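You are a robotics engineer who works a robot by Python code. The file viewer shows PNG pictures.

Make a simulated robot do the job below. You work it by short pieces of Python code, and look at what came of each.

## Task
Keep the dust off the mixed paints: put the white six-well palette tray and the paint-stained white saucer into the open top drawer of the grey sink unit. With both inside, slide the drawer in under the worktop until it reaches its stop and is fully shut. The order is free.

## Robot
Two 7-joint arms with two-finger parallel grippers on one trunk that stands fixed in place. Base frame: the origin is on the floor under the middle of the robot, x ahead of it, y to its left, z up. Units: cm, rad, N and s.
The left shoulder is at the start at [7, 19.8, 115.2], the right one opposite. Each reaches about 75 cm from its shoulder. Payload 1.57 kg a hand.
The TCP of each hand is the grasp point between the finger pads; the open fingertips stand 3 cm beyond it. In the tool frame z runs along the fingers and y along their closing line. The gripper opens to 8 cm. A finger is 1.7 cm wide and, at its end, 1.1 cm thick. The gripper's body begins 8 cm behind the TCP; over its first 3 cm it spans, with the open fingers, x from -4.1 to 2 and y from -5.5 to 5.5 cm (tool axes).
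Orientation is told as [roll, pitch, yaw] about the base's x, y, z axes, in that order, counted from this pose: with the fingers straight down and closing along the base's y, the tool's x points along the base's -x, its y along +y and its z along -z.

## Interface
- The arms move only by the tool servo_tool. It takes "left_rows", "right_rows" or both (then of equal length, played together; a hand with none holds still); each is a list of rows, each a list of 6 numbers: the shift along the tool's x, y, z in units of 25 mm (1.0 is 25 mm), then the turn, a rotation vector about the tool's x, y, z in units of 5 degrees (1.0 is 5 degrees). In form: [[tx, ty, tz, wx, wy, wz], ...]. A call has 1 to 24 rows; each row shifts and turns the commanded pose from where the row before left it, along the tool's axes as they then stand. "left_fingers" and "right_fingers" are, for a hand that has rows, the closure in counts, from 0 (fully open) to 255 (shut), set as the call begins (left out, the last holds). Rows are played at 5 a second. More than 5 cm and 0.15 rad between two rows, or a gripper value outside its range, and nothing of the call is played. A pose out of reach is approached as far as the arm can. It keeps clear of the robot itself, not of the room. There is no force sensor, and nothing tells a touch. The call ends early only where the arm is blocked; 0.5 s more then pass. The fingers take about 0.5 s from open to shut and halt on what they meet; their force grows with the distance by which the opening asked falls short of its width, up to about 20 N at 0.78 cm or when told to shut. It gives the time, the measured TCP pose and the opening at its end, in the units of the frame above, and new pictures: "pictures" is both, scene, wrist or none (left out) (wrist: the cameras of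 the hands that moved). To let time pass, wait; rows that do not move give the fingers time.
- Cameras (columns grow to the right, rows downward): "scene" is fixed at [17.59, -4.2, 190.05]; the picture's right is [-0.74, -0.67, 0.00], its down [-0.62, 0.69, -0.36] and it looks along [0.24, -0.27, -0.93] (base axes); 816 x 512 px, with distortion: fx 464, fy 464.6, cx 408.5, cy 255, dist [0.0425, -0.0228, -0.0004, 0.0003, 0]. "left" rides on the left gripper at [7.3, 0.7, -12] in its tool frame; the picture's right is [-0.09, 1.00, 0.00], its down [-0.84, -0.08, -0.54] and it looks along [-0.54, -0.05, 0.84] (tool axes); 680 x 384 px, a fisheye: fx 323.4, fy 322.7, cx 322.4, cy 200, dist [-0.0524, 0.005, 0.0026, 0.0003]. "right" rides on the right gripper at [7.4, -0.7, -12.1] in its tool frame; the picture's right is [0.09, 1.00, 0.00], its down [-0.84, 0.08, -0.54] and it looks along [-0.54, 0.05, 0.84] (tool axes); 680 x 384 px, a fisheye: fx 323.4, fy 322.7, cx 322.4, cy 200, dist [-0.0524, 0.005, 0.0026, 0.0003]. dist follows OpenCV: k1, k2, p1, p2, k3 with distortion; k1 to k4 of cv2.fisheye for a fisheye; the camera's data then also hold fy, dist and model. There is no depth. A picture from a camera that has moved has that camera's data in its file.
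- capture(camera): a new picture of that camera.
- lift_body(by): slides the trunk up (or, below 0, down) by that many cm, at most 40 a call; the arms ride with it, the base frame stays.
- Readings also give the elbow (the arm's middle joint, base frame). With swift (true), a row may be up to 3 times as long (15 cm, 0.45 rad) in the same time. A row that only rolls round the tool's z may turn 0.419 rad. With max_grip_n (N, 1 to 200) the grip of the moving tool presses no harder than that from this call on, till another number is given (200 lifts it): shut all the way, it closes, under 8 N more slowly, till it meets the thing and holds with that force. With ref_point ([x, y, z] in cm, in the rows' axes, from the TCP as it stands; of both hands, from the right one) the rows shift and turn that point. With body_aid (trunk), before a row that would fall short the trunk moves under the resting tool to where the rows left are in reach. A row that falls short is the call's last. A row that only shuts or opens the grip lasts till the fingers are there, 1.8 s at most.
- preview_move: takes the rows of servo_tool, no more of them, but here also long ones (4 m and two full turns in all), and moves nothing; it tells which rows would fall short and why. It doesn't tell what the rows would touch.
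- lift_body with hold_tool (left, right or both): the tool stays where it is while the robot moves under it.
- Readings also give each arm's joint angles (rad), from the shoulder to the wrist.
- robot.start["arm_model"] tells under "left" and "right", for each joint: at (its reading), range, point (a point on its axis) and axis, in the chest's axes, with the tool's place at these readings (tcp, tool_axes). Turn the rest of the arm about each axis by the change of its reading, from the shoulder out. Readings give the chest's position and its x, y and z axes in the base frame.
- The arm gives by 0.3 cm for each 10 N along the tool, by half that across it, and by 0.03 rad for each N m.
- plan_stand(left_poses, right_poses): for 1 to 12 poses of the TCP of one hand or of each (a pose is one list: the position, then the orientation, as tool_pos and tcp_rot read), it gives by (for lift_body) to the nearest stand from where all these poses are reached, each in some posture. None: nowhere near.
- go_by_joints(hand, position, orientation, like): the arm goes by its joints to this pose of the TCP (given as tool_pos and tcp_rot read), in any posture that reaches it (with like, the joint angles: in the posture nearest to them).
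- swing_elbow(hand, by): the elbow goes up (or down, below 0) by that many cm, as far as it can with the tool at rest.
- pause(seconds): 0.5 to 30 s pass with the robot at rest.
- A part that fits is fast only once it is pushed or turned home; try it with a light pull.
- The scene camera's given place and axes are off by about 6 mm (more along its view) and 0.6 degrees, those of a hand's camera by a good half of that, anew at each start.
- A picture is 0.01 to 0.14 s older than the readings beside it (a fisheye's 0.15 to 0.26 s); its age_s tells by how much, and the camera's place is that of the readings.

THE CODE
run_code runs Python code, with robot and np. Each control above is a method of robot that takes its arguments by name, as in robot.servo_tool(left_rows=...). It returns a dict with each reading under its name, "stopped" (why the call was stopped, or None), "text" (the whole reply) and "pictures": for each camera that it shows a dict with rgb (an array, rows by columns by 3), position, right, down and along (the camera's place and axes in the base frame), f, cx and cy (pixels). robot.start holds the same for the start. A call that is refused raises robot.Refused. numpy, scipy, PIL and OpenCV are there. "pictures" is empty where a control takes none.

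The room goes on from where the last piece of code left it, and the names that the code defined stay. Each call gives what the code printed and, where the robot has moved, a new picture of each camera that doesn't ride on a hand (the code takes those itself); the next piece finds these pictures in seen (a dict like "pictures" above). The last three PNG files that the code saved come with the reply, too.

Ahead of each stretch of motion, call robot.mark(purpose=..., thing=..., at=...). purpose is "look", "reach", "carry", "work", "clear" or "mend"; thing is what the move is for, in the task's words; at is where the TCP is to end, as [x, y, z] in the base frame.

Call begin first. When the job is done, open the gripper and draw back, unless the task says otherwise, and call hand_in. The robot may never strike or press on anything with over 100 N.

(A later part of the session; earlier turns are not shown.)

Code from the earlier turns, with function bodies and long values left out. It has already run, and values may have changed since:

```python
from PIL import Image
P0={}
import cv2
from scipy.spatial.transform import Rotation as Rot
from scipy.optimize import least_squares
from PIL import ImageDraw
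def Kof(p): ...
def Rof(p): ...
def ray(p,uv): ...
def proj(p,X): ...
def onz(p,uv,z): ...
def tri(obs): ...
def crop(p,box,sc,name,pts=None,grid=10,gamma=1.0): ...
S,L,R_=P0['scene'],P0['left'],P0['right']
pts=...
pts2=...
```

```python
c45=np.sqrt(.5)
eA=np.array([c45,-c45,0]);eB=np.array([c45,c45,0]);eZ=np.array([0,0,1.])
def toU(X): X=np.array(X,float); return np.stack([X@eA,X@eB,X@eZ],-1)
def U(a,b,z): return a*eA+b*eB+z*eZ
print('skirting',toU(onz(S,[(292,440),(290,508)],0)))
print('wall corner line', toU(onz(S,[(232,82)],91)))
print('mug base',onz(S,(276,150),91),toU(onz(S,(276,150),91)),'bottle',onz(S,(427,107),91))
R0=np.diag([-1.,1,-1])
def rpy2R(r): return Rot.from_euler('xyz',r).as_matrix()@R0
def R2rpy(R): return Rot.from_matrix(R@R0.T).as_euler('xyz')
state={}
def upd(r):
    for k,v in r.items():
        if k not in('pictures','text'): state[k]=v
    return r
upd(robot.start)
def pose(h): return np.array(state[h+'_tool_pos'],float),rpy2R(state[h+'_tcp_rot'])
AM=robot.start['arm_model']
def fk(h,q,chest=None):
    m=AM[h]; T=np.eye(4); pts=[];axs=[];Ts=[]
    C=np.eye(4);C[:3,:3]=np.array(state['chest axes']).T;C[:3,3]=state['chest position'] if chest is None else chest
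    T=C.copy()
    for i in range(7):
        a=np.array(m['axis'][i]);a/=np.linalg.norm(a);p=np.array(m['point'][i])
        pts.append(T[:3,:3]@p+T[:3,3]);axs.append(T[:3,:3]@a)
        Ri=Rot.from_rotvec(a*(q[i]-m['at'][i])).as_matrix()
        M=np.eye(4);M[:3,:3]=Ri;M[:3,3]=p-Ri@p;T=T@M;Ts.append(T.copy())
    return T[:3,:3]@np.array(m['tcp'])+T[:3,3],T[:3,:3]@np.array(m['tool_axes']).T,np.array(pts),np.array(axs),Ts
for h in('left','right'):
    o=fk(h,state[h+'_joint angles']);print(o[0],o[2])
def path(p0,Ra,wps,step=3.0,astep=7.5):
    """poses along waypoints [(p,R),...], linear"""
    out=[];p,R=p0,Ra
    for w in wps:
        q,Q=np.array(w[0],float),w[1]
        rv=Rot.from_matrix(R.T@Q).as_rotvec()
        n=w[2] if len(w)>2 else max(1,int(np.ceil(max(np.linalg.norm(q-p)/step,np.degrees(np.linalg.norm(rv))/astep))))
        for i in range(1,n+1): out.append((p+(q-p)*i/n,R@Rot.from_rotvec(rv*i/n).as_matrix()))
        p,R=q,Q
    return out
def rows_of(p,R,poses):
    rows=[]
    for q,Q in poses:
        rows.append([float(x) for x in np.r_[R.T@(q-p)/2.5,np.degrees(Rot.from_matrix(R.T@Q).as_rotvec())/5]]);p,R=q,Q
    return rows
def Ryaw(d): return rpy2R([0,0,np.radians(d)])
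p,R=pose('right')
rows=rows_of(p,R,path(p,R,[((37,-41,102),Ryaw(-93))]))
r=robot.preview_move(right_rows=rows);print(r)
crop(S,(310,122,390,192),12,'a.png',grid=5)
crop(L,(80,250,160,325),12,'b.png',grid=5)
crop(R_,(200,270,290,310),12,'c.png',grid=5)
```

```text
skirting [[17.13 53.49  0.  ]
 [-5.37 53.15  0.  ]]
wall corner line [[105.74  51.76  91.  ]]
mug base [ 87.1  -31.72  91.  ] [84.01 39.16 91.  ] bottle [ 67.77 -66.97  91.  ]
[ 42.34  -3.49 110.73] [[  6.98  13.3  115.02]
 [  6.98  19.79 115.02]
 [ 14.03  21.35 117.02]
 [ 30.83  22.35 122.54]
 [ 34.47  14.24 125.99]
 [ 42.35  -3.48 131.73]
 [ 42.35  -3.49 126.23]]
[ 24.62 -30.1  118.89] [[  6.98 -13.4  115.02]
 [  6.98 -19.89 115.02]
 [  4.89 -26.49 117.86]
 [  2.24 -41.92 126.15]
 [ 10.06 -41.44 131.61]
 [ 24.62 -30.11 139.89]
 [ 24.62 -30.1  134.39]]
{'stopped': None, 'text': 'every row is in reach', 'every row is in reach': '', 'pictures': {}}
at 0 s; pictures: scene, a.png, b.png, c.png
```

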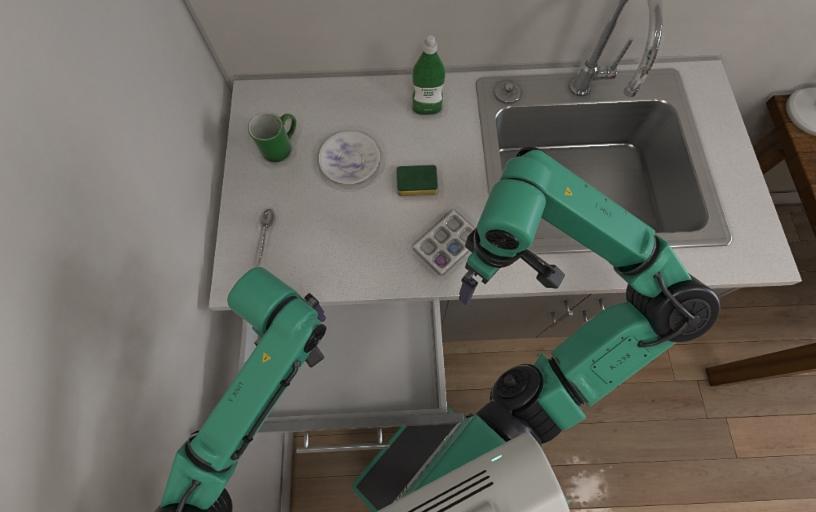

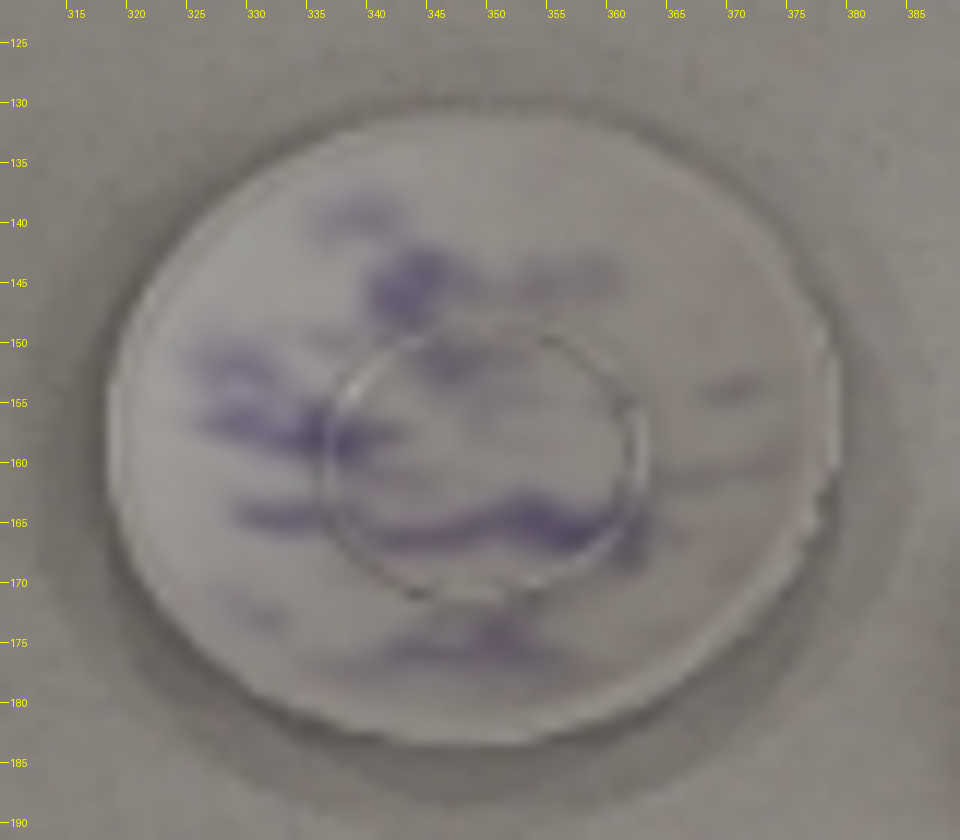

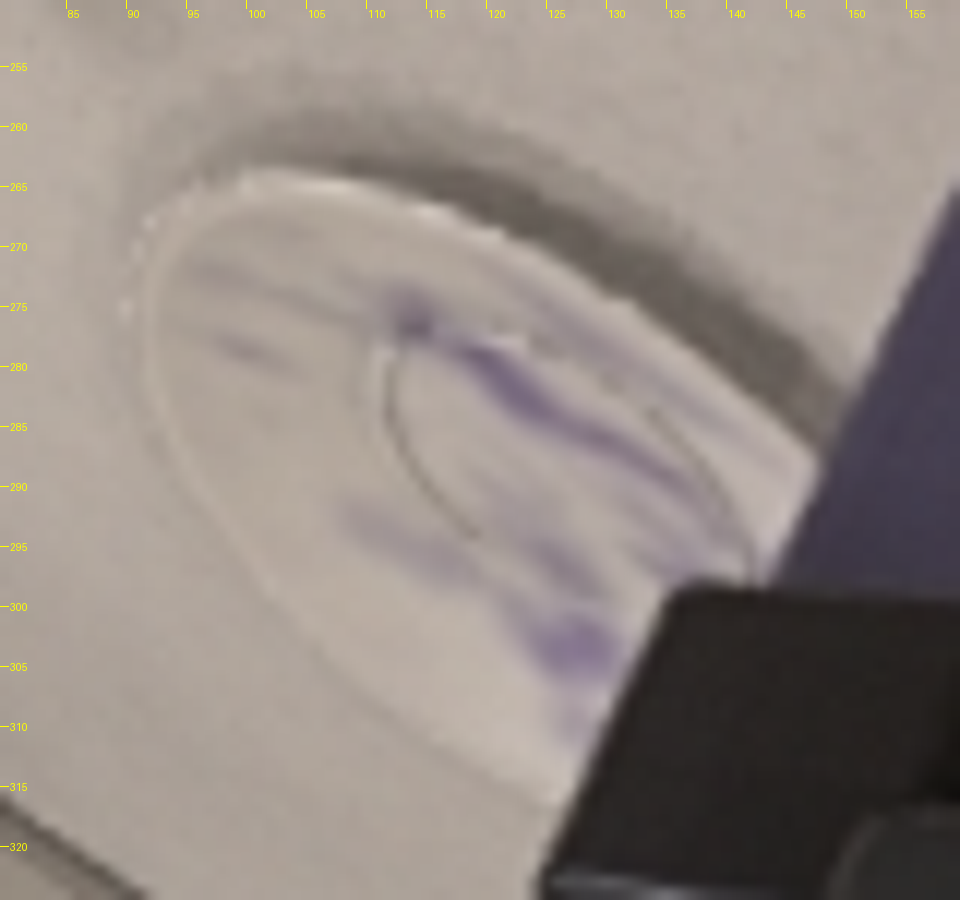

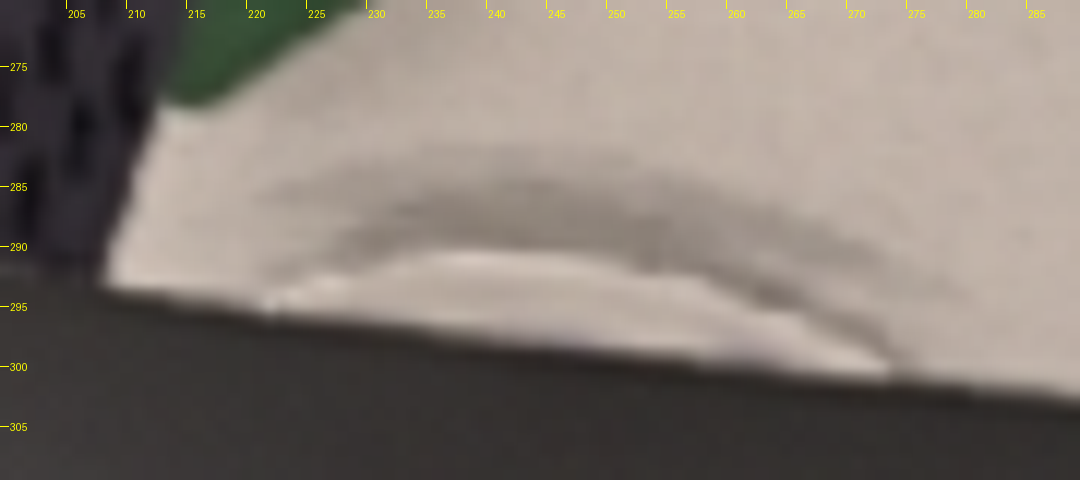

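```python
def cp(box,sc,pts): return [(box[0]+x/sc-.5,box[1]+y/sc-.5) for x,y in pts]
rimS=cp((310,122),12,[(108,430),(135,310),(230,190),(350,128),(480,110),(620,128),(740,205),(820,320),(842,420),(820,530),(740,640),(620,718),(470,746),(320,720),(200,640),(130,540)])
ringS=cp((310,122),12,[(326,470),(350,392),(410,343),(550,340),(625,400),(638,460),(600,550),(530,590),(420,597),(350,545)])
rimL=cp((80,250),12,[(125,305),(148,218),(245,175),(340,175),(430,202),(500,230),(620,300),(720,375),(815,455),(135,400),(190,520),(270,620),(380,715),(480,775),(550,808)])
ringL=cp((80,250),12,[(388,400),(410,470),(475,537),(655,412),(715,480),(752,555),(510,340)])
rimR=cp((200,270),12,[(270,298),(330,275),(450,250),(560,253),(700,275),(800,315),(885,360)])
def fitcirc(obs,x0):
    def f(x):
        res=[]
        for p,uv in obs:
            t=np.linspace(0,2*np.pi,1440);C=proj(p,np.c_[x[0]+x[3]*np.cos(t),x[1]+x[3]*np.sin(t),0*t+x[2]])
            for w in uv:
                d=np.linalg.norm(C-w,axis=1);i=d.argmin();tg=C[(i+1)%1440]-C[i-1];tg/=np.linalg.norm(tg)
                res.append(tg[0]*(w[1]-C[i,1])-tg[1]*(w[0]-C[i,0]))
        return res
    o=least_squares(f,x0,diff_step=1e-3);return o.x,np.std(o.fun)
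print(fitcirc([(S,rimS),(L,rimL)],[71,-42,92,7]))
print(fitcirc([(S,rimS),(L,rimL),(R_,rimR)],[71,-42,92,7]))
print(fitcirc([(S,ringS),(L,ringL)],[71,-42,91,3]))
def Rtilt(head,pitch,cam='left'):
    h=np.radians(head);t=np.radians(pitch)
    z=np.array([np.cos(h)*np.cos(t),np.sin(h)*np.cos(t),-np.sin(t)])
    l=np.array([-np.sin(h),np.cos(h),0])
    x={'left':l,'right':-l,'up':np.cross(z,l),'down':-np.cross(z,l)}[cam]
    return np.c_[x,np.cross(z,x),z]
def ik(h,p,R,q0,chest=None,w=.02):
    rg=np.array(AM[h]['range']);q0=np.clip(q0,rg[:,0]+.03,rg[:,1]-.03)
    def f(q):
        a,B,*_=fk(h,q,chest);return np.r_[(a-p),20*Rot.from_matrix(B.T@R).as_rotvec(),w*(q-q0)*10]
    o=least_squares(f,q0,bounds=(rg[:,0]+.02,rg[:,1]-.02));return o.x,np.linalg.norm(o.fun[:6])
def sim(h,poses,q,chest=None,every=3):
    for i,(p,R) in enumerate(poses):
        q,e=ik(h,p,R,q,chest)
        if i%every==0 or i==len(poses)-1:
            P=fk(h,q,chest)[2];print(i,'tcpU',toU(p),'q',q,'e%.1f'%e,'elbU',toU(P[3]),'wrU',toU(P[5]))
    return q
p,R=pose('right')
W=[((37,-41,102),Ryaw(-93)),((37,-41,94),Ryaw(-93)),((37,-41,99),Ryaw(-93)),(U(32,9,98),Ryaw(-45)),(U(32,9,79),Ryaw(-45)),(U(32,9,99),Ryaw(-45)),((62,-39,97),Rtilt(-18,32)),((64.5,-39.7,93),Rtilt(-18,32)),((64.5,-39.7,99),Rtilt(-18,32)),(U(33,29,99),Rtilt(45,32)),(U(33,29,78),Rtilt(45,32))]
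q=sim('right',path(p,R,W,step=5,astep=12),np.array(state['right_joint angles']),every=2)
```

```text
(array([ 71.25, -41.94,  92.83,   7.58]), np.float64(0.5202827371118309))
(array([ 71.16, -41.81,  92.81,   7.65]), np.float64(1.2486753883007444))
(array([ 71.29, -41.84,  91.34,   3.29]), np.float64(0.27926514744334413))
0 tcpU [ 40.91  -3.71 116.72] q [ 0.65  2.07 -0.11  1.92 -0.95  1.93 -2.67] e0.0 elbU [ 31.15 -28.18 126.03] wrU [ 40.91  -3.76 137.72]
2 tcpU [ 44.98  -3.46 112.51] q [ 0.6   2.09 -0.26  1.9  -1.03  1.78 -2.37] e0.0 elbU [ 31.51 -27.83 126.22] wrU [ 44.98  -3.5  133.51]
4 tcpU [ 49.05  -3.2  108.31] q [ 0.46  2.08 -0.33  1.82 -1.09  1.63 -2.06] e0.0 elbU [ 32.82 -26.77 126.39] wrU [ 49.05  -3.23 129.31]
6 tcpU [ 53.12  -2.95 104.1 ] q [ 0.25  2.05 -0.3   1.71 -1.12  1.49 -1.74] e0.0 elbU [ 34.89 -25.16 126.07] wrU [ 53.12  -2.97 125.1 ]
8 tcpU [55.15 -2.83 98.  ] q [ 0.08  1.98 -0.3   1.66 -1.17  1.34 -1.56] e0.0 elbU [ 36.76 -24.19 124.48] wrU [ 55.16  -2.84 119.  ]
10 tcpU [55.15 -2.83 99.  ] q [ 0.1   1.99 -0.29  1.65 -1.16  1.37 -1.56] e0.0 elbU [ 36.59 -24.23 124.73] wrU [ 55.16  -2.84 120.  ]
12 tcpU [47.44  1.11 98.67] q [ 0.16  2.01 -0.27  1.96 -1.19  1.33 -1.55] e0.0 elbU [ 35.92 -24.56 125.38] wrU [ 47.44   1.1  119.67]
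14 tcpU [39.72  5.06 98.33] q [-0.02  2.07 -0.01  2.19 -1.17  1.26 -1.52] e0.0 elbU [ 36.66 -22.48 126.92] wrU [ 39.73   5.05 119.33]
16 tcpU [32.  9. 98.] q [-0.29  2.29  0.33  2.32 -1.05  1.1  -1.51] e0.0 elbU [ 37.03 -16.74 130.79] wrU [ 32.01   8.99 119.  ]
18 tcpU [32.   9.  88.5] q [-0.63  2.44  0.3   2.29 -1.28  0.78 -1.34] e0.0 elbU [ 39.64 -10.3  129.32] wrU [ 32.01   9.   109.5 ]
20 tcpU [32.  9. 79.] q [-1.06  2.55  0.39  2.11 -1.59  0.63 -1.09] e0.0 elbU [ 42.3   -4.4  123.17] wrU [ 32.02   9.   100.  ]
22 tcpU [32.  9. 89.] q [-0.68  2.33  0.39  2.29 -1.36  0.89 -1.31] e0.0 elbU [ 40.68 -12.1  127.39] wrU [ 32.01   9.   110.  ]
24 tcpU [32.  9. 99.] q [-0.36  2.17  0.47  2.31 -1.12  1.23 -1.45] e0.0 elbU [ 38.49 -17.71 128.37] wrU [ 32.01   9.   120.  ]
26 tcpU [40.76 10.61 98.56] q [-0.25  1.99  0.3   2.2  -1.36  1.16 -1.38] e0.0 elbU [ 38.63 -21.3  124.92] wrU [ 37.76   6.75 118.98]
28 tcpU [49.52 12.23 98.11] q [-0.25  1.9   0.23  2.06 -1.58  1.   -1.26] e0.0 elbU [ 38.94 -22.31 122.79] wrU [ 42.9    5.46 116.86]
30 tcpU [58.28 13.84 97.67] q [-0.44  1.95  0.29  1.87 -1.77  0.74 -0.99] e0.0 elbU [ 39.92 -20.55 123.  ] wrU [ 47.79   5.46 113.82]
32 tcpU [67.04 15.46 97.22] q [-0.76  2.09  0.48  1.62 -2.06  0.56 -0.51] e0.0 elbU [ 41.73 -16.24 123.05] wrU [ 52.85   6.9  110.12]
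34 tcpU [73.68 17.54 93.  ] q [-1.13  2.3   0.61  1.27 -2.29  0.42 -0.1 ] e0.0 elbU [ 43.52  -9.43 120.55] wrU [ 57.82   9.44 104.14]
36 tcpU [73.68 17.54 99.  ] q [-0.94  2.27  0.55  1.3  -2.03  0.44 -0.38] e0.0 elbU [ 42.7  -11.24 123.13] wrU [ 57.82   9.44 110.13]
38 tcpU [64.64 20.08 99.  ] q [-0.79  2.12  0.54  1.68 -2.21  0.46 -0.37] e0.0 elbU [ 41.86 -15.38 123.39] wrU [ 51.21   8.39 110.13]
40 tcpU [55.6  22.63 99.  ] q [-0.69  2.05  0.52  1.94 -2.26  0.44 -0.42] e0.0 elbU [ 41.3  -17.25 123.28] wrU [ 45.4    8.04 110.13]
42 tcpU [46.56 25.18 99.  ] q [-0.69  2.07  0.56  2.12 -2.29  0.4  -0.44] e0.0 elbU [ 41.27 -16.8  123.78] wrU [ 40.19   8.55 110.13]
44 tcpU [37.52 27.73 99.  ] q [-0.78  2.17  0.7   2.23 -2.32  0.37 -0.41] e0.0 elbU [ 41.7  -14.05 124.62] wrU [ 35.36  10.05 110.13]
46 tcpU [33.  29.  94.8] q [-1.1   2.22  0.9   2.24 -2.57  0.42 -0.32] e0.0 elbU [ 43.28 -11.13 121.2 ] wrU [ 33.02  11.19 105.94]
48 tcpU [33.  29.  86.4] q [-1.13  2.48  0.75  2.15 -2.84  0.43  0.06] e2.7 elbU [ 42.79  -5.03 122.04] wrU [ 33.42  12.58 100.9 ]
50 tcpU [33. 29. 78.] q [-1.13  2.55  0.63  2.07 -2.84  0.31  0.08] e7.9 elbU [ 42.45  -3.57 122.18] wrU [35.38 12.   98.67]
at 0 s; pictures: none, as the robot has not moved
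```

```python
for z in (115,120,125,130): print(z,onz(S,[(380,511),(530,434),(545,450),(568,510)],z).tolist().__repr__()[:0],onz(S,[(380,511),(530,434),(545,450),(568,510)],z).ravel())
rng=np.random.default_rng(0)
def allik(h,p,R,dz=0,n=30):
    ch=np.array(state['chest position'])+[0,0,dz];rg=np.array(AM[h]['range']);out=[]
    for i in range(n):
        q0=rng.uniform(rg[:,0],rg[:,1]);q,e=ik(h,np.array(p,float),R,q0,ch,w=.0005)
        if e<.2: out.append((q,fk(h,q,ch)[2][3],np.minimum(q-rg[:,0],rg[:,1]-q).min()))
    out.sort(key=lambda o:-o[2]);return out
for name,p,R in [('pal grasp',(37,-41,94),Ryaw(-93)),('pal place',U(32,9,79),Ryaw(-45)),('sau grasp',(64.5,-39.7,93),Rtilt(-18,30)),('sau place',U(33,29,78),Rtilt(45,30))]:
    print(name)
    for q,e,m in allik('right',p,R,0,40)[:9]: print('  ',q,'elb',e,'m %.2f'%m)
crop(R_,(480,0,680,130),6,'a.png')
```

```text
115  [ 14.23   5.55 115.     4.5  -16.87 115.     1.57 -16.59 115.    -5.36 -12.43 115.  ]
120  [ 14.46   4.9  120.     5.37 -16.03 120.     2.63 -15.76 120.    -3.83 -11.88 120.  ]
125  [ 14.68   4.25 125.     6.24 -15.18 125.     3.7  -14.94 125.    -2.3  -11.33 125.  ]
130  [ 14.9    3.6  130.     7.12 -14.34 130.     4.77 -14.11 130.    -0.77 -10.78 130.  ]
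pal grasp
   [ 0.67  1.64 -0.72  1.65 -1.52  1.52 -1.48] elb [  8.62 -44.93 116.33] m 0.49
   [ 0.69  1.64 -0.74  1.65 -1.52  1.52 -1.48] elb [  8.62 -44.94 116.29] m 0.49
   [ 0.75  1.64 -0.79  1.65 -1.52  1.53 -1.48] elb [  8.62 -44.94 116.15] m 0.48
   [ 0.91  1.63 -0.94  1.65 -1.54  1.54 -1.48] elb [  8.61 -44.95 115.84] m 0.47
   [-0.02  2.12 -0.26  2.07  1.96 -1.09  1.96] elb [  9.95 -41.62 127.3 ] m 0.44
   [ 0.99  1.68 -1.02  2.09  1.61 -1.52  2.05] elb [  7.54 -44.98 116.42] m 0.43
   [ 1.52  1.66 -1.53  2.09  1.57 -1.57  2.05] elb [  7.51 -45.02 115.13] m 0.43
   [ 1.82  1.62 -1.81  1.65 -1.58  1.58 -1.48] elb [  8.6  -44.97 114.75] m 0.43
   [ 2.13  1.68 -2.11  2.09  1.53 -1.62  2.05] elb [  7.54 -44.98 113.69] m 0.39
pal place
   [ 1.43  1.09 -1.97  2.12 -1.92  1.17 -1.24] elb [ 20.44 -40.9  112.01] m 0.39
   [ 1.37  1.11 -1.91  2.13 -1.94  1.19 -1.25] elb [ 20.08 -41.04 111.46] m 0.39
   [ 0.7   1.13 -1.18  2.14 -2.09  1.42 -1.38] elb [ 16.17 -41.35 105.72] m 0.37
   [ 0.58  1.11 -1.05  2.14 -2.12  1.46 -1.4 ] elb [ 15.45 -41.19 104.72] m 0.37
   [ 1.89  0.86 -2.49  2.11 -1.76  0.89 -1.14] elb [ 24.31 -37.78 118.39] m 0.07
   [ 0.94  1.18 -1.68  2.49  0.86 -1.36  2.18] elb [ 16.45 -41.98 107.69] m 0.03
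   [ 1.22  1.17 -1.96  2.49  0.89 -1.28  2.24] elb [ 17.92 -41.93 109.88] m 0.02
   [-0.35 -0.38 -0.24  2.24 -0.46 -1.92  0.72] elb [  1.71 -10.02  92.52] m 0.02
   [ 1.93  0.82 -2.55  2.11 -1.73  0.85 -1.13] elb [ 24.79 -37.11 119.25] m 0.02
sau grasp
   [ 0.45  0.47 -0.18  1.46  0.04 -0.89  2.11] elb [ 19.16 -30.75  95.91] m 0.87
   [ 0.46  0.64 -0.36  1.47  0.1  -0.86  2.31] elb [ 18.49 -34.09  97.78] m 0.69
   [ 0.48  0.23  0.05  1.44 -0.06 -0.91  1.85] elb [ 20.62 -25.81  94.76] m 0.64
   [ 0.52  0.11  0.17  1.42 -0.12 -0.91  1.71] elb [ 21.63 -23.08  94.85] m 0.51
   [ 0.55  0.04  0.24  1.42 -0.15 -0.91  1.63] elb [ 22.21 -21.67  95.11] m 0.45
   [ 1.67  1.05 -1.95  1.3  -2.45  0.56 -0.35] elb [ 21.64 -40.3  115.42] m 0.42
   [ 1.6   1.07 -1.85  1.31 -2.45  0.57 -0.4 ] elb [ 21.36 -40.5  114.68] m 0.41
   [ 1.51  1.09 -1.72  1.31 -2.46  0.59 -0.46] elb [ 21.01 -40.7  113.72] m 0.40
   [ 1.04  1.08 -1.08  1.32 -2.53  0.67 -0.7 ] elb [ 19.66 -40.79 109.17] m 0.33
sau place
   [ 0.09  0.73 -0.71  1.72 -2.09  0.3  -2.06] elb [ 10.97 -35.13  95.44] m 0.77
   [ 0.1   0.73 -0.71  1.72 -2.09  0.3  -2.05] elb [ 11.   -35.15  95.47] m 0.77
   [-0.07  0.57 -0.5   1.71 -2.04  0.42 -2.3 ] elb [  7.97 -32.25  93.16] m 0.70
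   [ 0.26  0.82 -0.9   1.73 -2.23  0.24 -1.77] elb [ 13.46 -36.69  97.49] m 0.63
   [-0.04  0.64 -0.82  1.95  0.17 -0.4   1.82] elb [  8.02 -33.16  93.7 ] m 0.57
   [ 0.99  0.88 -1.96  1.71 -1.08 -0.35 -2.47] elb [ 21.35 -37.58 104.43] m 0.53
   [-0.16  0.48 -0.63  1.99  0.37 -0.52  1.46] elb [  5.47 -29.9   92.02] m 0.53
   [-0.21  0.39 -0.56  2.    0.43 -0.57  1.32] elb [  4.46 -28.14  91.42] m 0.51
   [-0.31  0.06 -0.33  2.02  0.53 -0.8   0.91] elb [  1.95 -20.52  90.41] m 0.46
at 0 s; pictures: a.png
```

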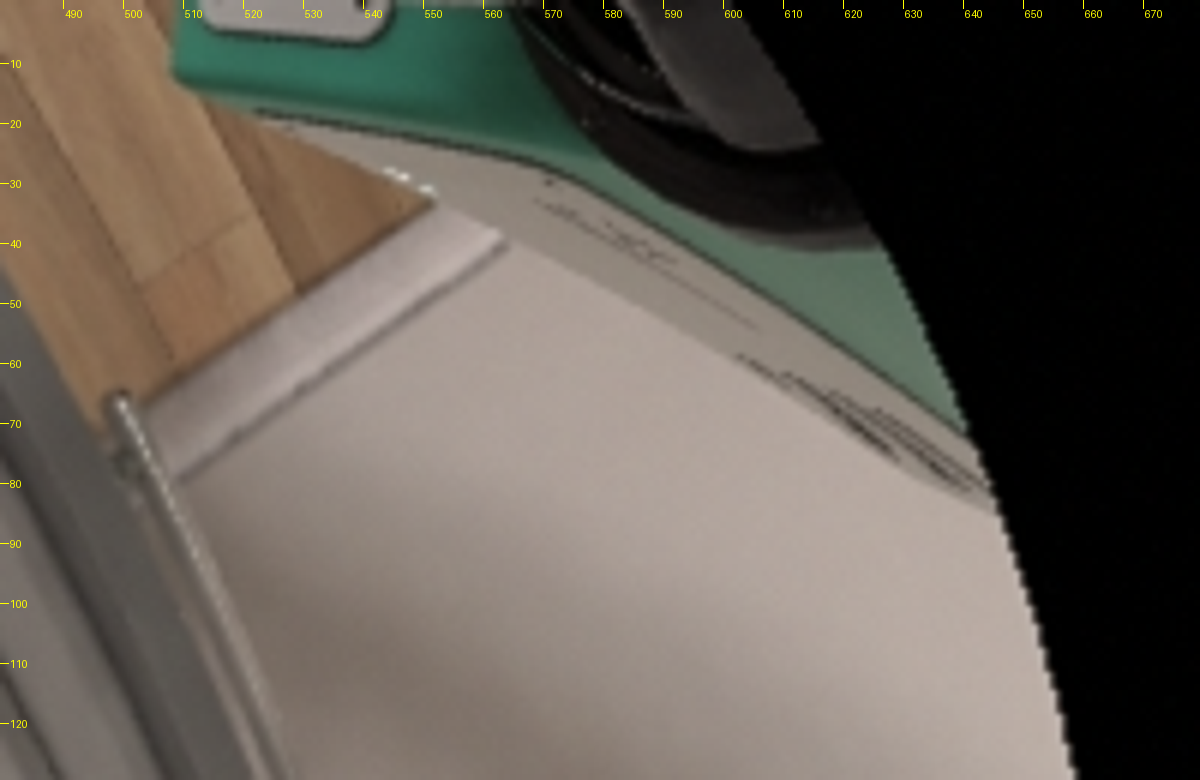

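```python
p,R=pose('right')
W=[((37,-41,102),Ryaw(-93)),((37,-41,94),Ryaw(-93)),((37,-41,99),Ryaw(-93)),(U(32,9,98),Ryaw(-45)),(U(32,9,79),Ryaw(-45)),(U(32,9,99),Ryaw(-45)),((62,-39,97),Rtilt(-18,32)),((64.5,-39.7,93),Rtilt(-18,32)),((64.5,-39.7,99),Rtilt(-18,32)),(U(33,29,99),Rtilt(45,32)),(U(33,29,78),Rtilt(45,32))]
print(robot.preview_move(right_rows=rows_of(p,R,[(np.array(a,float),b) for a,b in W]))['text'])
p,R=pose('left')
for hd,pi in [(-45,45),(-45,60),(-45,70),(-30,50),(-60,50)]:
  for B in (24,30):
    W=[(U(8,B,100),Rtilt(hd,pi,'down')),(U(10,B,81),Rtilt(hd,pi,'down')),(U(40,B,81),Rtilt(hd,45,'down'))]
    print(hd,pi,B,robot.preview_move(left_rows=rows_of(p,R,[(np.array(a,float),b) for a,b in W]))['text'])
```

```text
right hand would fall short: row 11 (row 11: joint 1, 5 at its end (1 is at the shoulder); short by 13.5 cm and 0.0 rad; another posture of the arm reaches the last pose; with body_aid the robot looks for a place from which the rows are in reach)
-45 45 24 left hand would fall short: row 1, 2, 3 (row 1: joint 4 at its end (1 is at the shoulder); short by 15.8 cm and 0.628 rad; another posture of the arm reaches the last pose; with body_aid the robot looks for a place from which the rows are in reach)
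-45 45 30 left hand would fall short: row 1, 2, 3 (row 1: joint 4 at its end (1 is at the shoulder); short by 15.4 cm and 0.611 rad; another posture of the arm reaches the last pose; with body_aid the robot looks for a place from which the rows are in reach)
-45 60 24 left hand would fall short: row 1, 2, 3 (row 1: joint 4 at its end (1 is at the shoulder); short by 14.1 cm and 0.489 rad; another posture of the arm reaches the last pose; with body_aid the robot looks for a place from which the rows are in reach)
-45 60 30 left hand would fall short: row 1, 2, 3 (row 1: joint 4 at its end (1 is at the shoulder); short by 13.4 cm and 0.471 rad; another posture of the arm reaches the last pose; with body_aid the robot looks for a place from which the rows are in reach)
-45 70 24 left hand would fall short: row 1, 2, 3 (row 1: joint 4 at its end (1 is at the shoulder); short by 12.3 cm and 0.384 rad; another posture of the arm reaches the last pose; with body_aid the robot looks for a place from which the rows are in reach)
-45 70 30 left hand would fall short: row 1, 2, 3 (row 1: joint 4 at its end (1 is at the shoulder); short by 11.9 cm and 0.367 rad; another posture of the arm reaches the last pose; with body_aid the robot looks for a place from which the rows are in reach)
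-30 50 24 left hand would fall short: row 1, 2, 3 (row 1: joint 4 at its end (1 is at the shoulder); short by 15.1 cm and 0.489 rad; another posture of the arm reaches the last pose; with body_aid the robot looks for a place from which the rows are in reach)
-30 50 30 left hand would fall short: row 1, 2, 3 (row 1: joint 4 at its end (1 is at the shoulder); short by 14.6 cm and 0.471 rad; another posture of the arm reaches the last pose; with body_aid the robot looks for a place from which the rows are in reach)
-60 50 24 left hand would fall short: row 1, 2, 3 (row 1: joint 4 at its end (1 is at the shoulder); short by 15.0 cm and 0.698 rad; another posture of the arm reaches the last pose; with body_aid the robot looks for a place from which the rows are in reach)
-60 50 30 left hand would fall short: row 1, 2, 3 (row 1: joint 4 at its end (1 is at the shoulder); short by 14.7 cm and 0.681 rad; another posture of the arm reaches the last pose; with body_aid the robot looks for a place from which the rows are in reach)
at 0 s; pictures: scene
```

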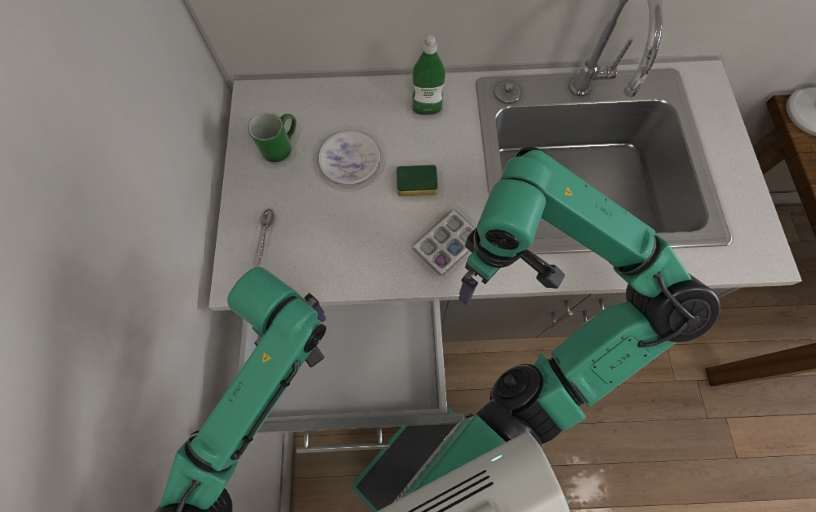

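```python
ZC=90.8
BOX={'top':([43.3,-80,87.5],[106,52,ZC]),'cab':([46,-80,0],[106,52,88]),'front':([17.4,-2.5,70],[19.4,51,86]),'wallR':([19.4,1,74],[46,2.7,84]),'wallL':([19.4,45.7,74],[46,47.3,84]),'wallF':([19.4,1,74],[20.8,47.3,84]),'floor':([19.4,1,73],[46,47,75.3]),'wall':([-50,52.5,0],[110,60,250]),'handle':([13.5,13.8,79.6],[17.4,34,81])}
def dbox(Xu,b):
    lo,hi=np.array(b[0]),np.array(b[1]);d=np.maximum(lo-Xu,Xu-hi)
    return np.linalg.norm(np.maximum(d,0),axis=-1)+np.minimum(d.max(-1),0)
def parts(h,q,chest=None):
    p,R,P,Ax,_=fk(h,q,chest)
    a5=Ax[4]; fe=P[4]+a5*((P[5]-P[4])@a5); o=(P[5]-fe);o/=np.linalg.norm(o)
    sg=1 if h=='left' else -1
    return {'upper':(P[1],P[3],5.5),'elbow':(P[3],P[3],7),'fore1':(P[3],P[4],5),'fore':(P[4],fe,4.2),'wrist':(fe-o*.5,P[5]+o*1,4.6),'neck':(P[5],p-R[:,2]*14,4),'cam':(p+R@[7.6,0,-12.8],p+R@[7.6,0,-12.8],2.6),'body':(p+R@[-1,-3.5,-9.5],p+R@[-1,3.5,-9.5],2.8)}
def clear(h,q,chest=None,n=3):
    out=[]
    for k,(a,b,r) in parts(h,q,chest).items():
        X=toU(a+np.linspace(0,1,12)[:,None]*(b-a))
        for bn,bx in BOX.items(): out.append((round(float(dbox(X,bx).min()-r),1),k,bn))
    return sorted(out)[:n]
def sim(h,poses,q,chest=None,every=3):
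    for i,(p,R) in enumerate(poses):
        q,e=ik(h,p,R,q,chest)
        if i%every==0 or i==len(poses)-1:
            P=fk(h,q,chest)[2];print(i,toU(p),q,'e%.1f'%e,'elb',toU(P[3]),clear(h,q,chest,2))
    return q
q1,e=ik('right',np.array([37,-41,101.]),Ryaw(-93),np.array([1.3,1.5,-1.2,1.65,-1.54,1.54,-1.48]),w=.003);print(q1,e,fk('right',q1)[2][3])
q0=np.array(state['right_joint angles'])
for t in np.linspace(0,1,6): o=fk('right',q0+(q1-q0)*t);print(o[0],R2rpy(o[1]),o[2][3])
q=sim('right',path(np.array([37,-41,101.]),Ryaw(-93),W[:0]+[((37,-41,94),Ryaw(-93)),((37,-41,99),Ryaw(-93)),(U(32,9,98),Ryaw(-45)),(U(32,9,79),Ryaw(-45)),(U(32,9,99),Ryaw(-45)),((62,-39,97),Rtilt(-18,32)),((64.5,-39.7,93),Rtilt(-18,32)),((64.5,-39.7,99),Rtilt(-18,32)),(U(33,29,99),Rtilt(45,32)),(U(33,29,78),Rtilt(45,32))],step=5,astep=12),q1,every=2)
```

```text
[ 1.36  1.59 -1.14  1.62 -1.56  1.79 -1.48] 1.534566605109562e-05 [  9.29 -44.9  115.73]
[ 24.62 -30.1  118.89] [ 0. -0.  0.] [  2.24 -41.92 126.15]
[ 27.21 -33.6  116.33] [ 0.07 -0.02 -0.38] [  2.55 -43.18 123.37]
[ 29.76 -36.47 112.94] [ 0.11  0.02 -0.73] [  3.51 -44.11 120.78]
[ 32.27 -38.55 109.01] [ 0.1   0.06 -1.05] [  5.05 -44.7  118.56]
[ 34.71 -39.96 104.9 ] [ 0.05  0.06 -1.35] [  7.02 -44.96 116.84]
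[ 37. -41. 101.] [ 0.    0.   -1.62] [  9.29 -44.9  115.73]
0 [55.15 -2.83 97.5 ] [ 1.3   1.61 -1.2   1.64 -1.55  1.67 -1.48] e0.0 elb [ 37.97 -25.6  115.59] [(13.4, 'body', 'top'), (16.2, 'body', 'cab')]
2 [55.15 -2.83 99.  ] [ 1.33  1.6  -1.18  1.64 -1.55  1.72 -1.48] e0.0 elb [ 38.09 -25.46 115.65] [(14.9, 'body', 'top'), (17.7, 'body', 'cab')]
4 [47.44  1.11 98.67] [ 1.33  1.61 -1.18  1.95 -1.51  1.7  -1.46] e0.0 elb [ 37.93 -25.65 115.7 ] [(14.6, 'body', 'top'), (17.4, 'body', 'cab')]
6 [39.72  5.06 98.33] [ 1.34  1.49 -1.17  2.17 -1.49  1.72 -1.4 ] e0.0 elb [ 39.76 -23.3  115.02] [(14.3, 'body', 'top'), (17.5, 'body', 'cab')]
8 [32.  9. 98.] [ 1.36  1.21 -1.2   2.29 -1.51  1.75 -1.28] e0.0 elb [ 42.82 -17.02 113.67] [(15.9, 'elbow', 'top'), (16.8, 'body', 'top')]
10 [32.   9.  88.5] [ 1.17  1.22 -1.36  2.28 -1.78  1.53 -1.31] e0.0 elb [ 42.32 -17.72 111.25] [(9.8, 'body', 'top'), (11.5, 'body', 'wallR')]
12 [32.  9. 79.] [ 1.    1.14 -1.5   2.13 -2.02  1.32 -1.32] e0.0 elb [ 42.   -16.65 108.24] [(2.5, 'body', 'wallR'), (5.1, 'cam', 'front')]
14 [32.  9. 89.] [ 1.18  1.23 -1.35  2.29 -1.77  1.54 -1.31] e0.0 elb [ 42.33 -17.73 111.37] [(10.1, 'body', 'top'), (12.0, 'body', 'wallR')]
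16 [32.  9. 99.] [ 1.38  1.2  -1.18  2.28 -1.48  1.78 -1.28] e0.0 elb [ 42.9  -16.83 113.93] [(16.1, 'elbow', 'top'), (17.6, 'upper', 'top')]
18 [40.76 10.61 98.56] [ 1.35  1.4  -1.17  2.2  -1.63  1.56 -1.35] e0.0 elb [ 40.92 -21.42 114.65] [(14.0, 'body', 'top'), (17.0, 'elbow', 'top')]
20 [49.52 12.23 98.11] [ 1.31  1.48 -1.19  2.06 -1.79  1.3  -1.3 ] e0.0 elb [ 39.96 -22.99 114.78] [(11.6, 'body', 'top'), (14.4, 'body', 'cab')]
22 [58.28 13.84 97.67] [ 1.27  1.44 -1.22  1.89 -1.98  1.05 -1.13] e0.0 elb [ 40.4  -22.29 114.23] [(9.3, 'body', 'top'), (12.1, 'body', 'cab')]
24 [67.04 15.46 97.22] [ 1.23  1.31 -1.22  1.65 -2.25  0.86 -0.86] e0.0 elb [ 41.78 -19.54 112.91] [(6.8, 'body', 'top'), (9.6, 'body', 'cab')]
26 [73.68 17.54 93.  ] [ 1.17  1.09 -1.23  1.29 -2.44  0.67 -0.71] e0.0 elb [ 43.09 -14.59 110.39] [(1.5, 'body', 'top'), (4.3, 'body', 'cab')]
28 [73.68 17.54 99.  ] [ 1.26  1.13 -1.19  1.34 -2.33  0.78 -0.83] e0.0 elb [ 43.17 -15.32 112.03] [(7.5, 'body', 'top'), (10.3, 'body', 'cab')]
30 [64.64 20.08 99.  ] [ 1.22  1.28 -1.21  1.69 -2.26  0.74 -0.85] e0.0 elb [ 42.07 -18.81 112.62] [(7.5, 'body', 'top'), (10.3, 'body', 'cab')]
32 [55.6  22.63 99.  ] [ 1.2   1.35 -1.23  1.93 -2.2   0.68 -0.91] e0.0 elb [ 41.41 -20.32 112.98] [(7.5, 'body', 'top'), (10.3, 'body', 'cab')]
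34 [46.56 25.18 99.  ] [ 1.2   1.33 -1.25  2.1  -2.14  0.65 -1.  ] e0.0 elb [ 41.52 -20.06 112.77] [(7.5, 'body', 'top'), (10.4, 'body', 'cab')]
36 [37.52 27.73 99.  ] [ 1.2   1.23 -1.27  2.19 -2.1   0.65 -1.09] e0.0 elb [ 42.39 -17.77 111.88] [(9.1, 'body', 'top'), (12.9, 'body', 'cab')]
38 [33.  29.  94.8] [ 1.11  1.12 -1.33  2.19 -2.23  0.58 -1.09] e0.0 elb [ 42.7  -15.64 109.8 ] [(8.3, 'body', 'top'), (11.4, 'neck', 'top')]
40 [33.  29.  86.4] [ 0.91  1.05 -1.37  2.06 -2.51  0.44 -1.01] e0.0 elb [ 41.87 -14.87 106.34] [(6.2, 'wrist', 'top'), (6.5, 'body', 'top')]
42 [33. 29. 78.] [ 0.71  0.92 -1.35  1.84 -2.74  0.29 -0.96] e0.0 elb [ 40.16 -13.68 102.24] [(0.8, 'wrist', 'top'), (1.3, 'fore', 'top')]
at 0 s; pictures: none, as the robot has not moved
```

```python
robot.mark(purpose="reach",thing="white six-well palette tray",at=[37,-40.8,94.2])
r=upd(robot.go_by_joints(hand='right',position=[37,-41,101],orientation=[0,0,float(np.radians(-93))],like=[float(x) for x in q1]))
print(r['text'])
def cap(c): return robot.capture(camera=c)['pictures'][c]
robot_pics={}
R1=cap('right');S1=cap('scene');L1=cap('left');pose1=pose('right')
Image.fromarray(R1['rgb']).resize((1360,768),Image.LANCZOS).save('r.png')
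Image.fromarray(L1['rgb']).resize((1360,768),Image.LANCZOS).save('l.png')
```

```text
t: 2.9
left_tool_pos: [42.71, -3.46, 110.79]
left_tcp_rot: [0.002, 0.001, 0.002]
left_gripper_width: 8.02
left_joint angles: [1.855, 0.206, -1.311, 1.574, 1.864, -1.878, 1.452]
left_elbow: [30.41, 22.37, 122.31]
right_tool_pos: [37.03, -41.01, 101.18]
right_tcp_rot: [-0.002, 0.0, -1.622]
right_gripper_width: 8.0
right_joint angles: [0.965, 1.604, -0.744, 1.63, -1.538, 1.789, -1.482]
right_elbow: [9.06, -45.07, 115.9]
trunk travel left (down, up): [-72.5, 21.5]
chest position: [0.25, -0.21, 114.81]
chest axes: [[1.0, 0.0, -0.0022], [0.0, 1.0, 0.0015], [0.0022, -0.0015, 1.0]]
at 3 s; pictures: scene, r.png, l.png
```

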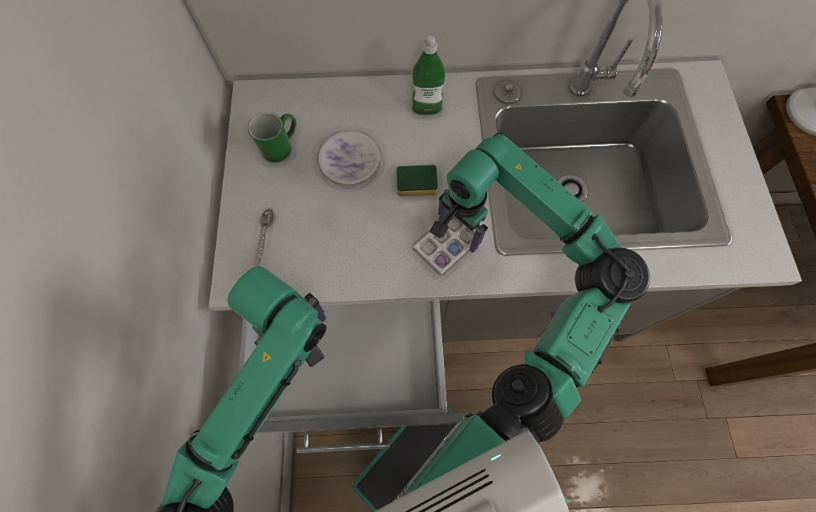

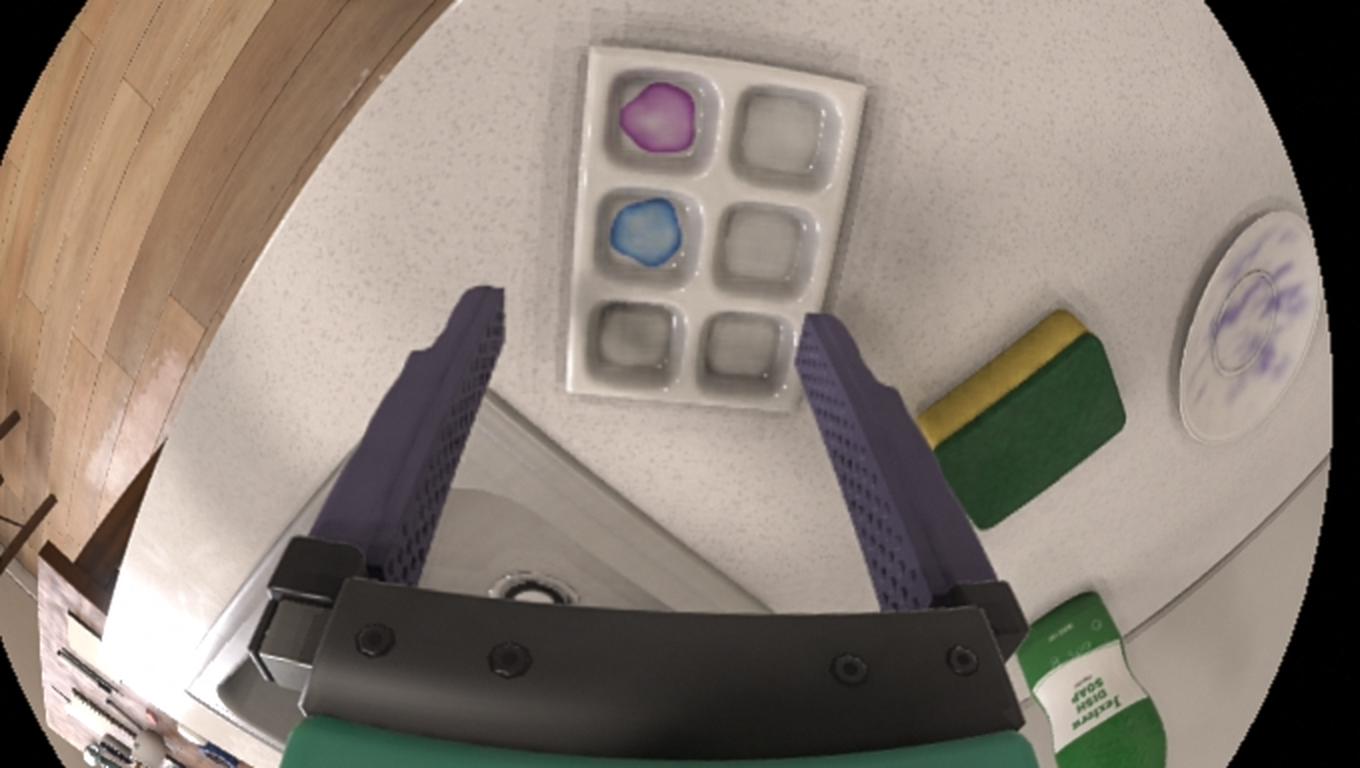

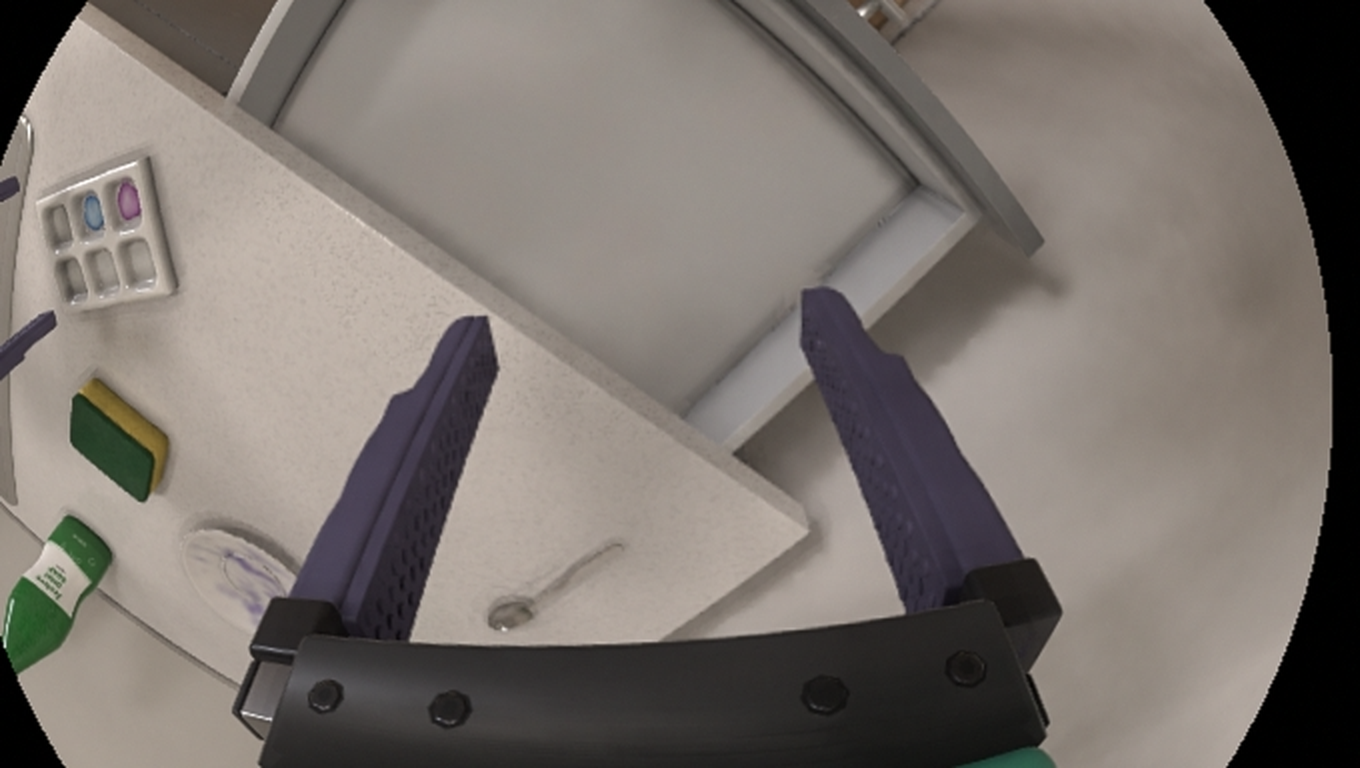

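```python
crop(R1,(235,10,445,220),6,'a.png',gamma=1.3)
crop(R1,(575,90,675,235),8,'b.png',grid=5,gamma=1.3)
crop(S1,(380,120,680,330),5,'c.png')
```

```text
at 3 s; pictures: a.png, b.png, c.png
```

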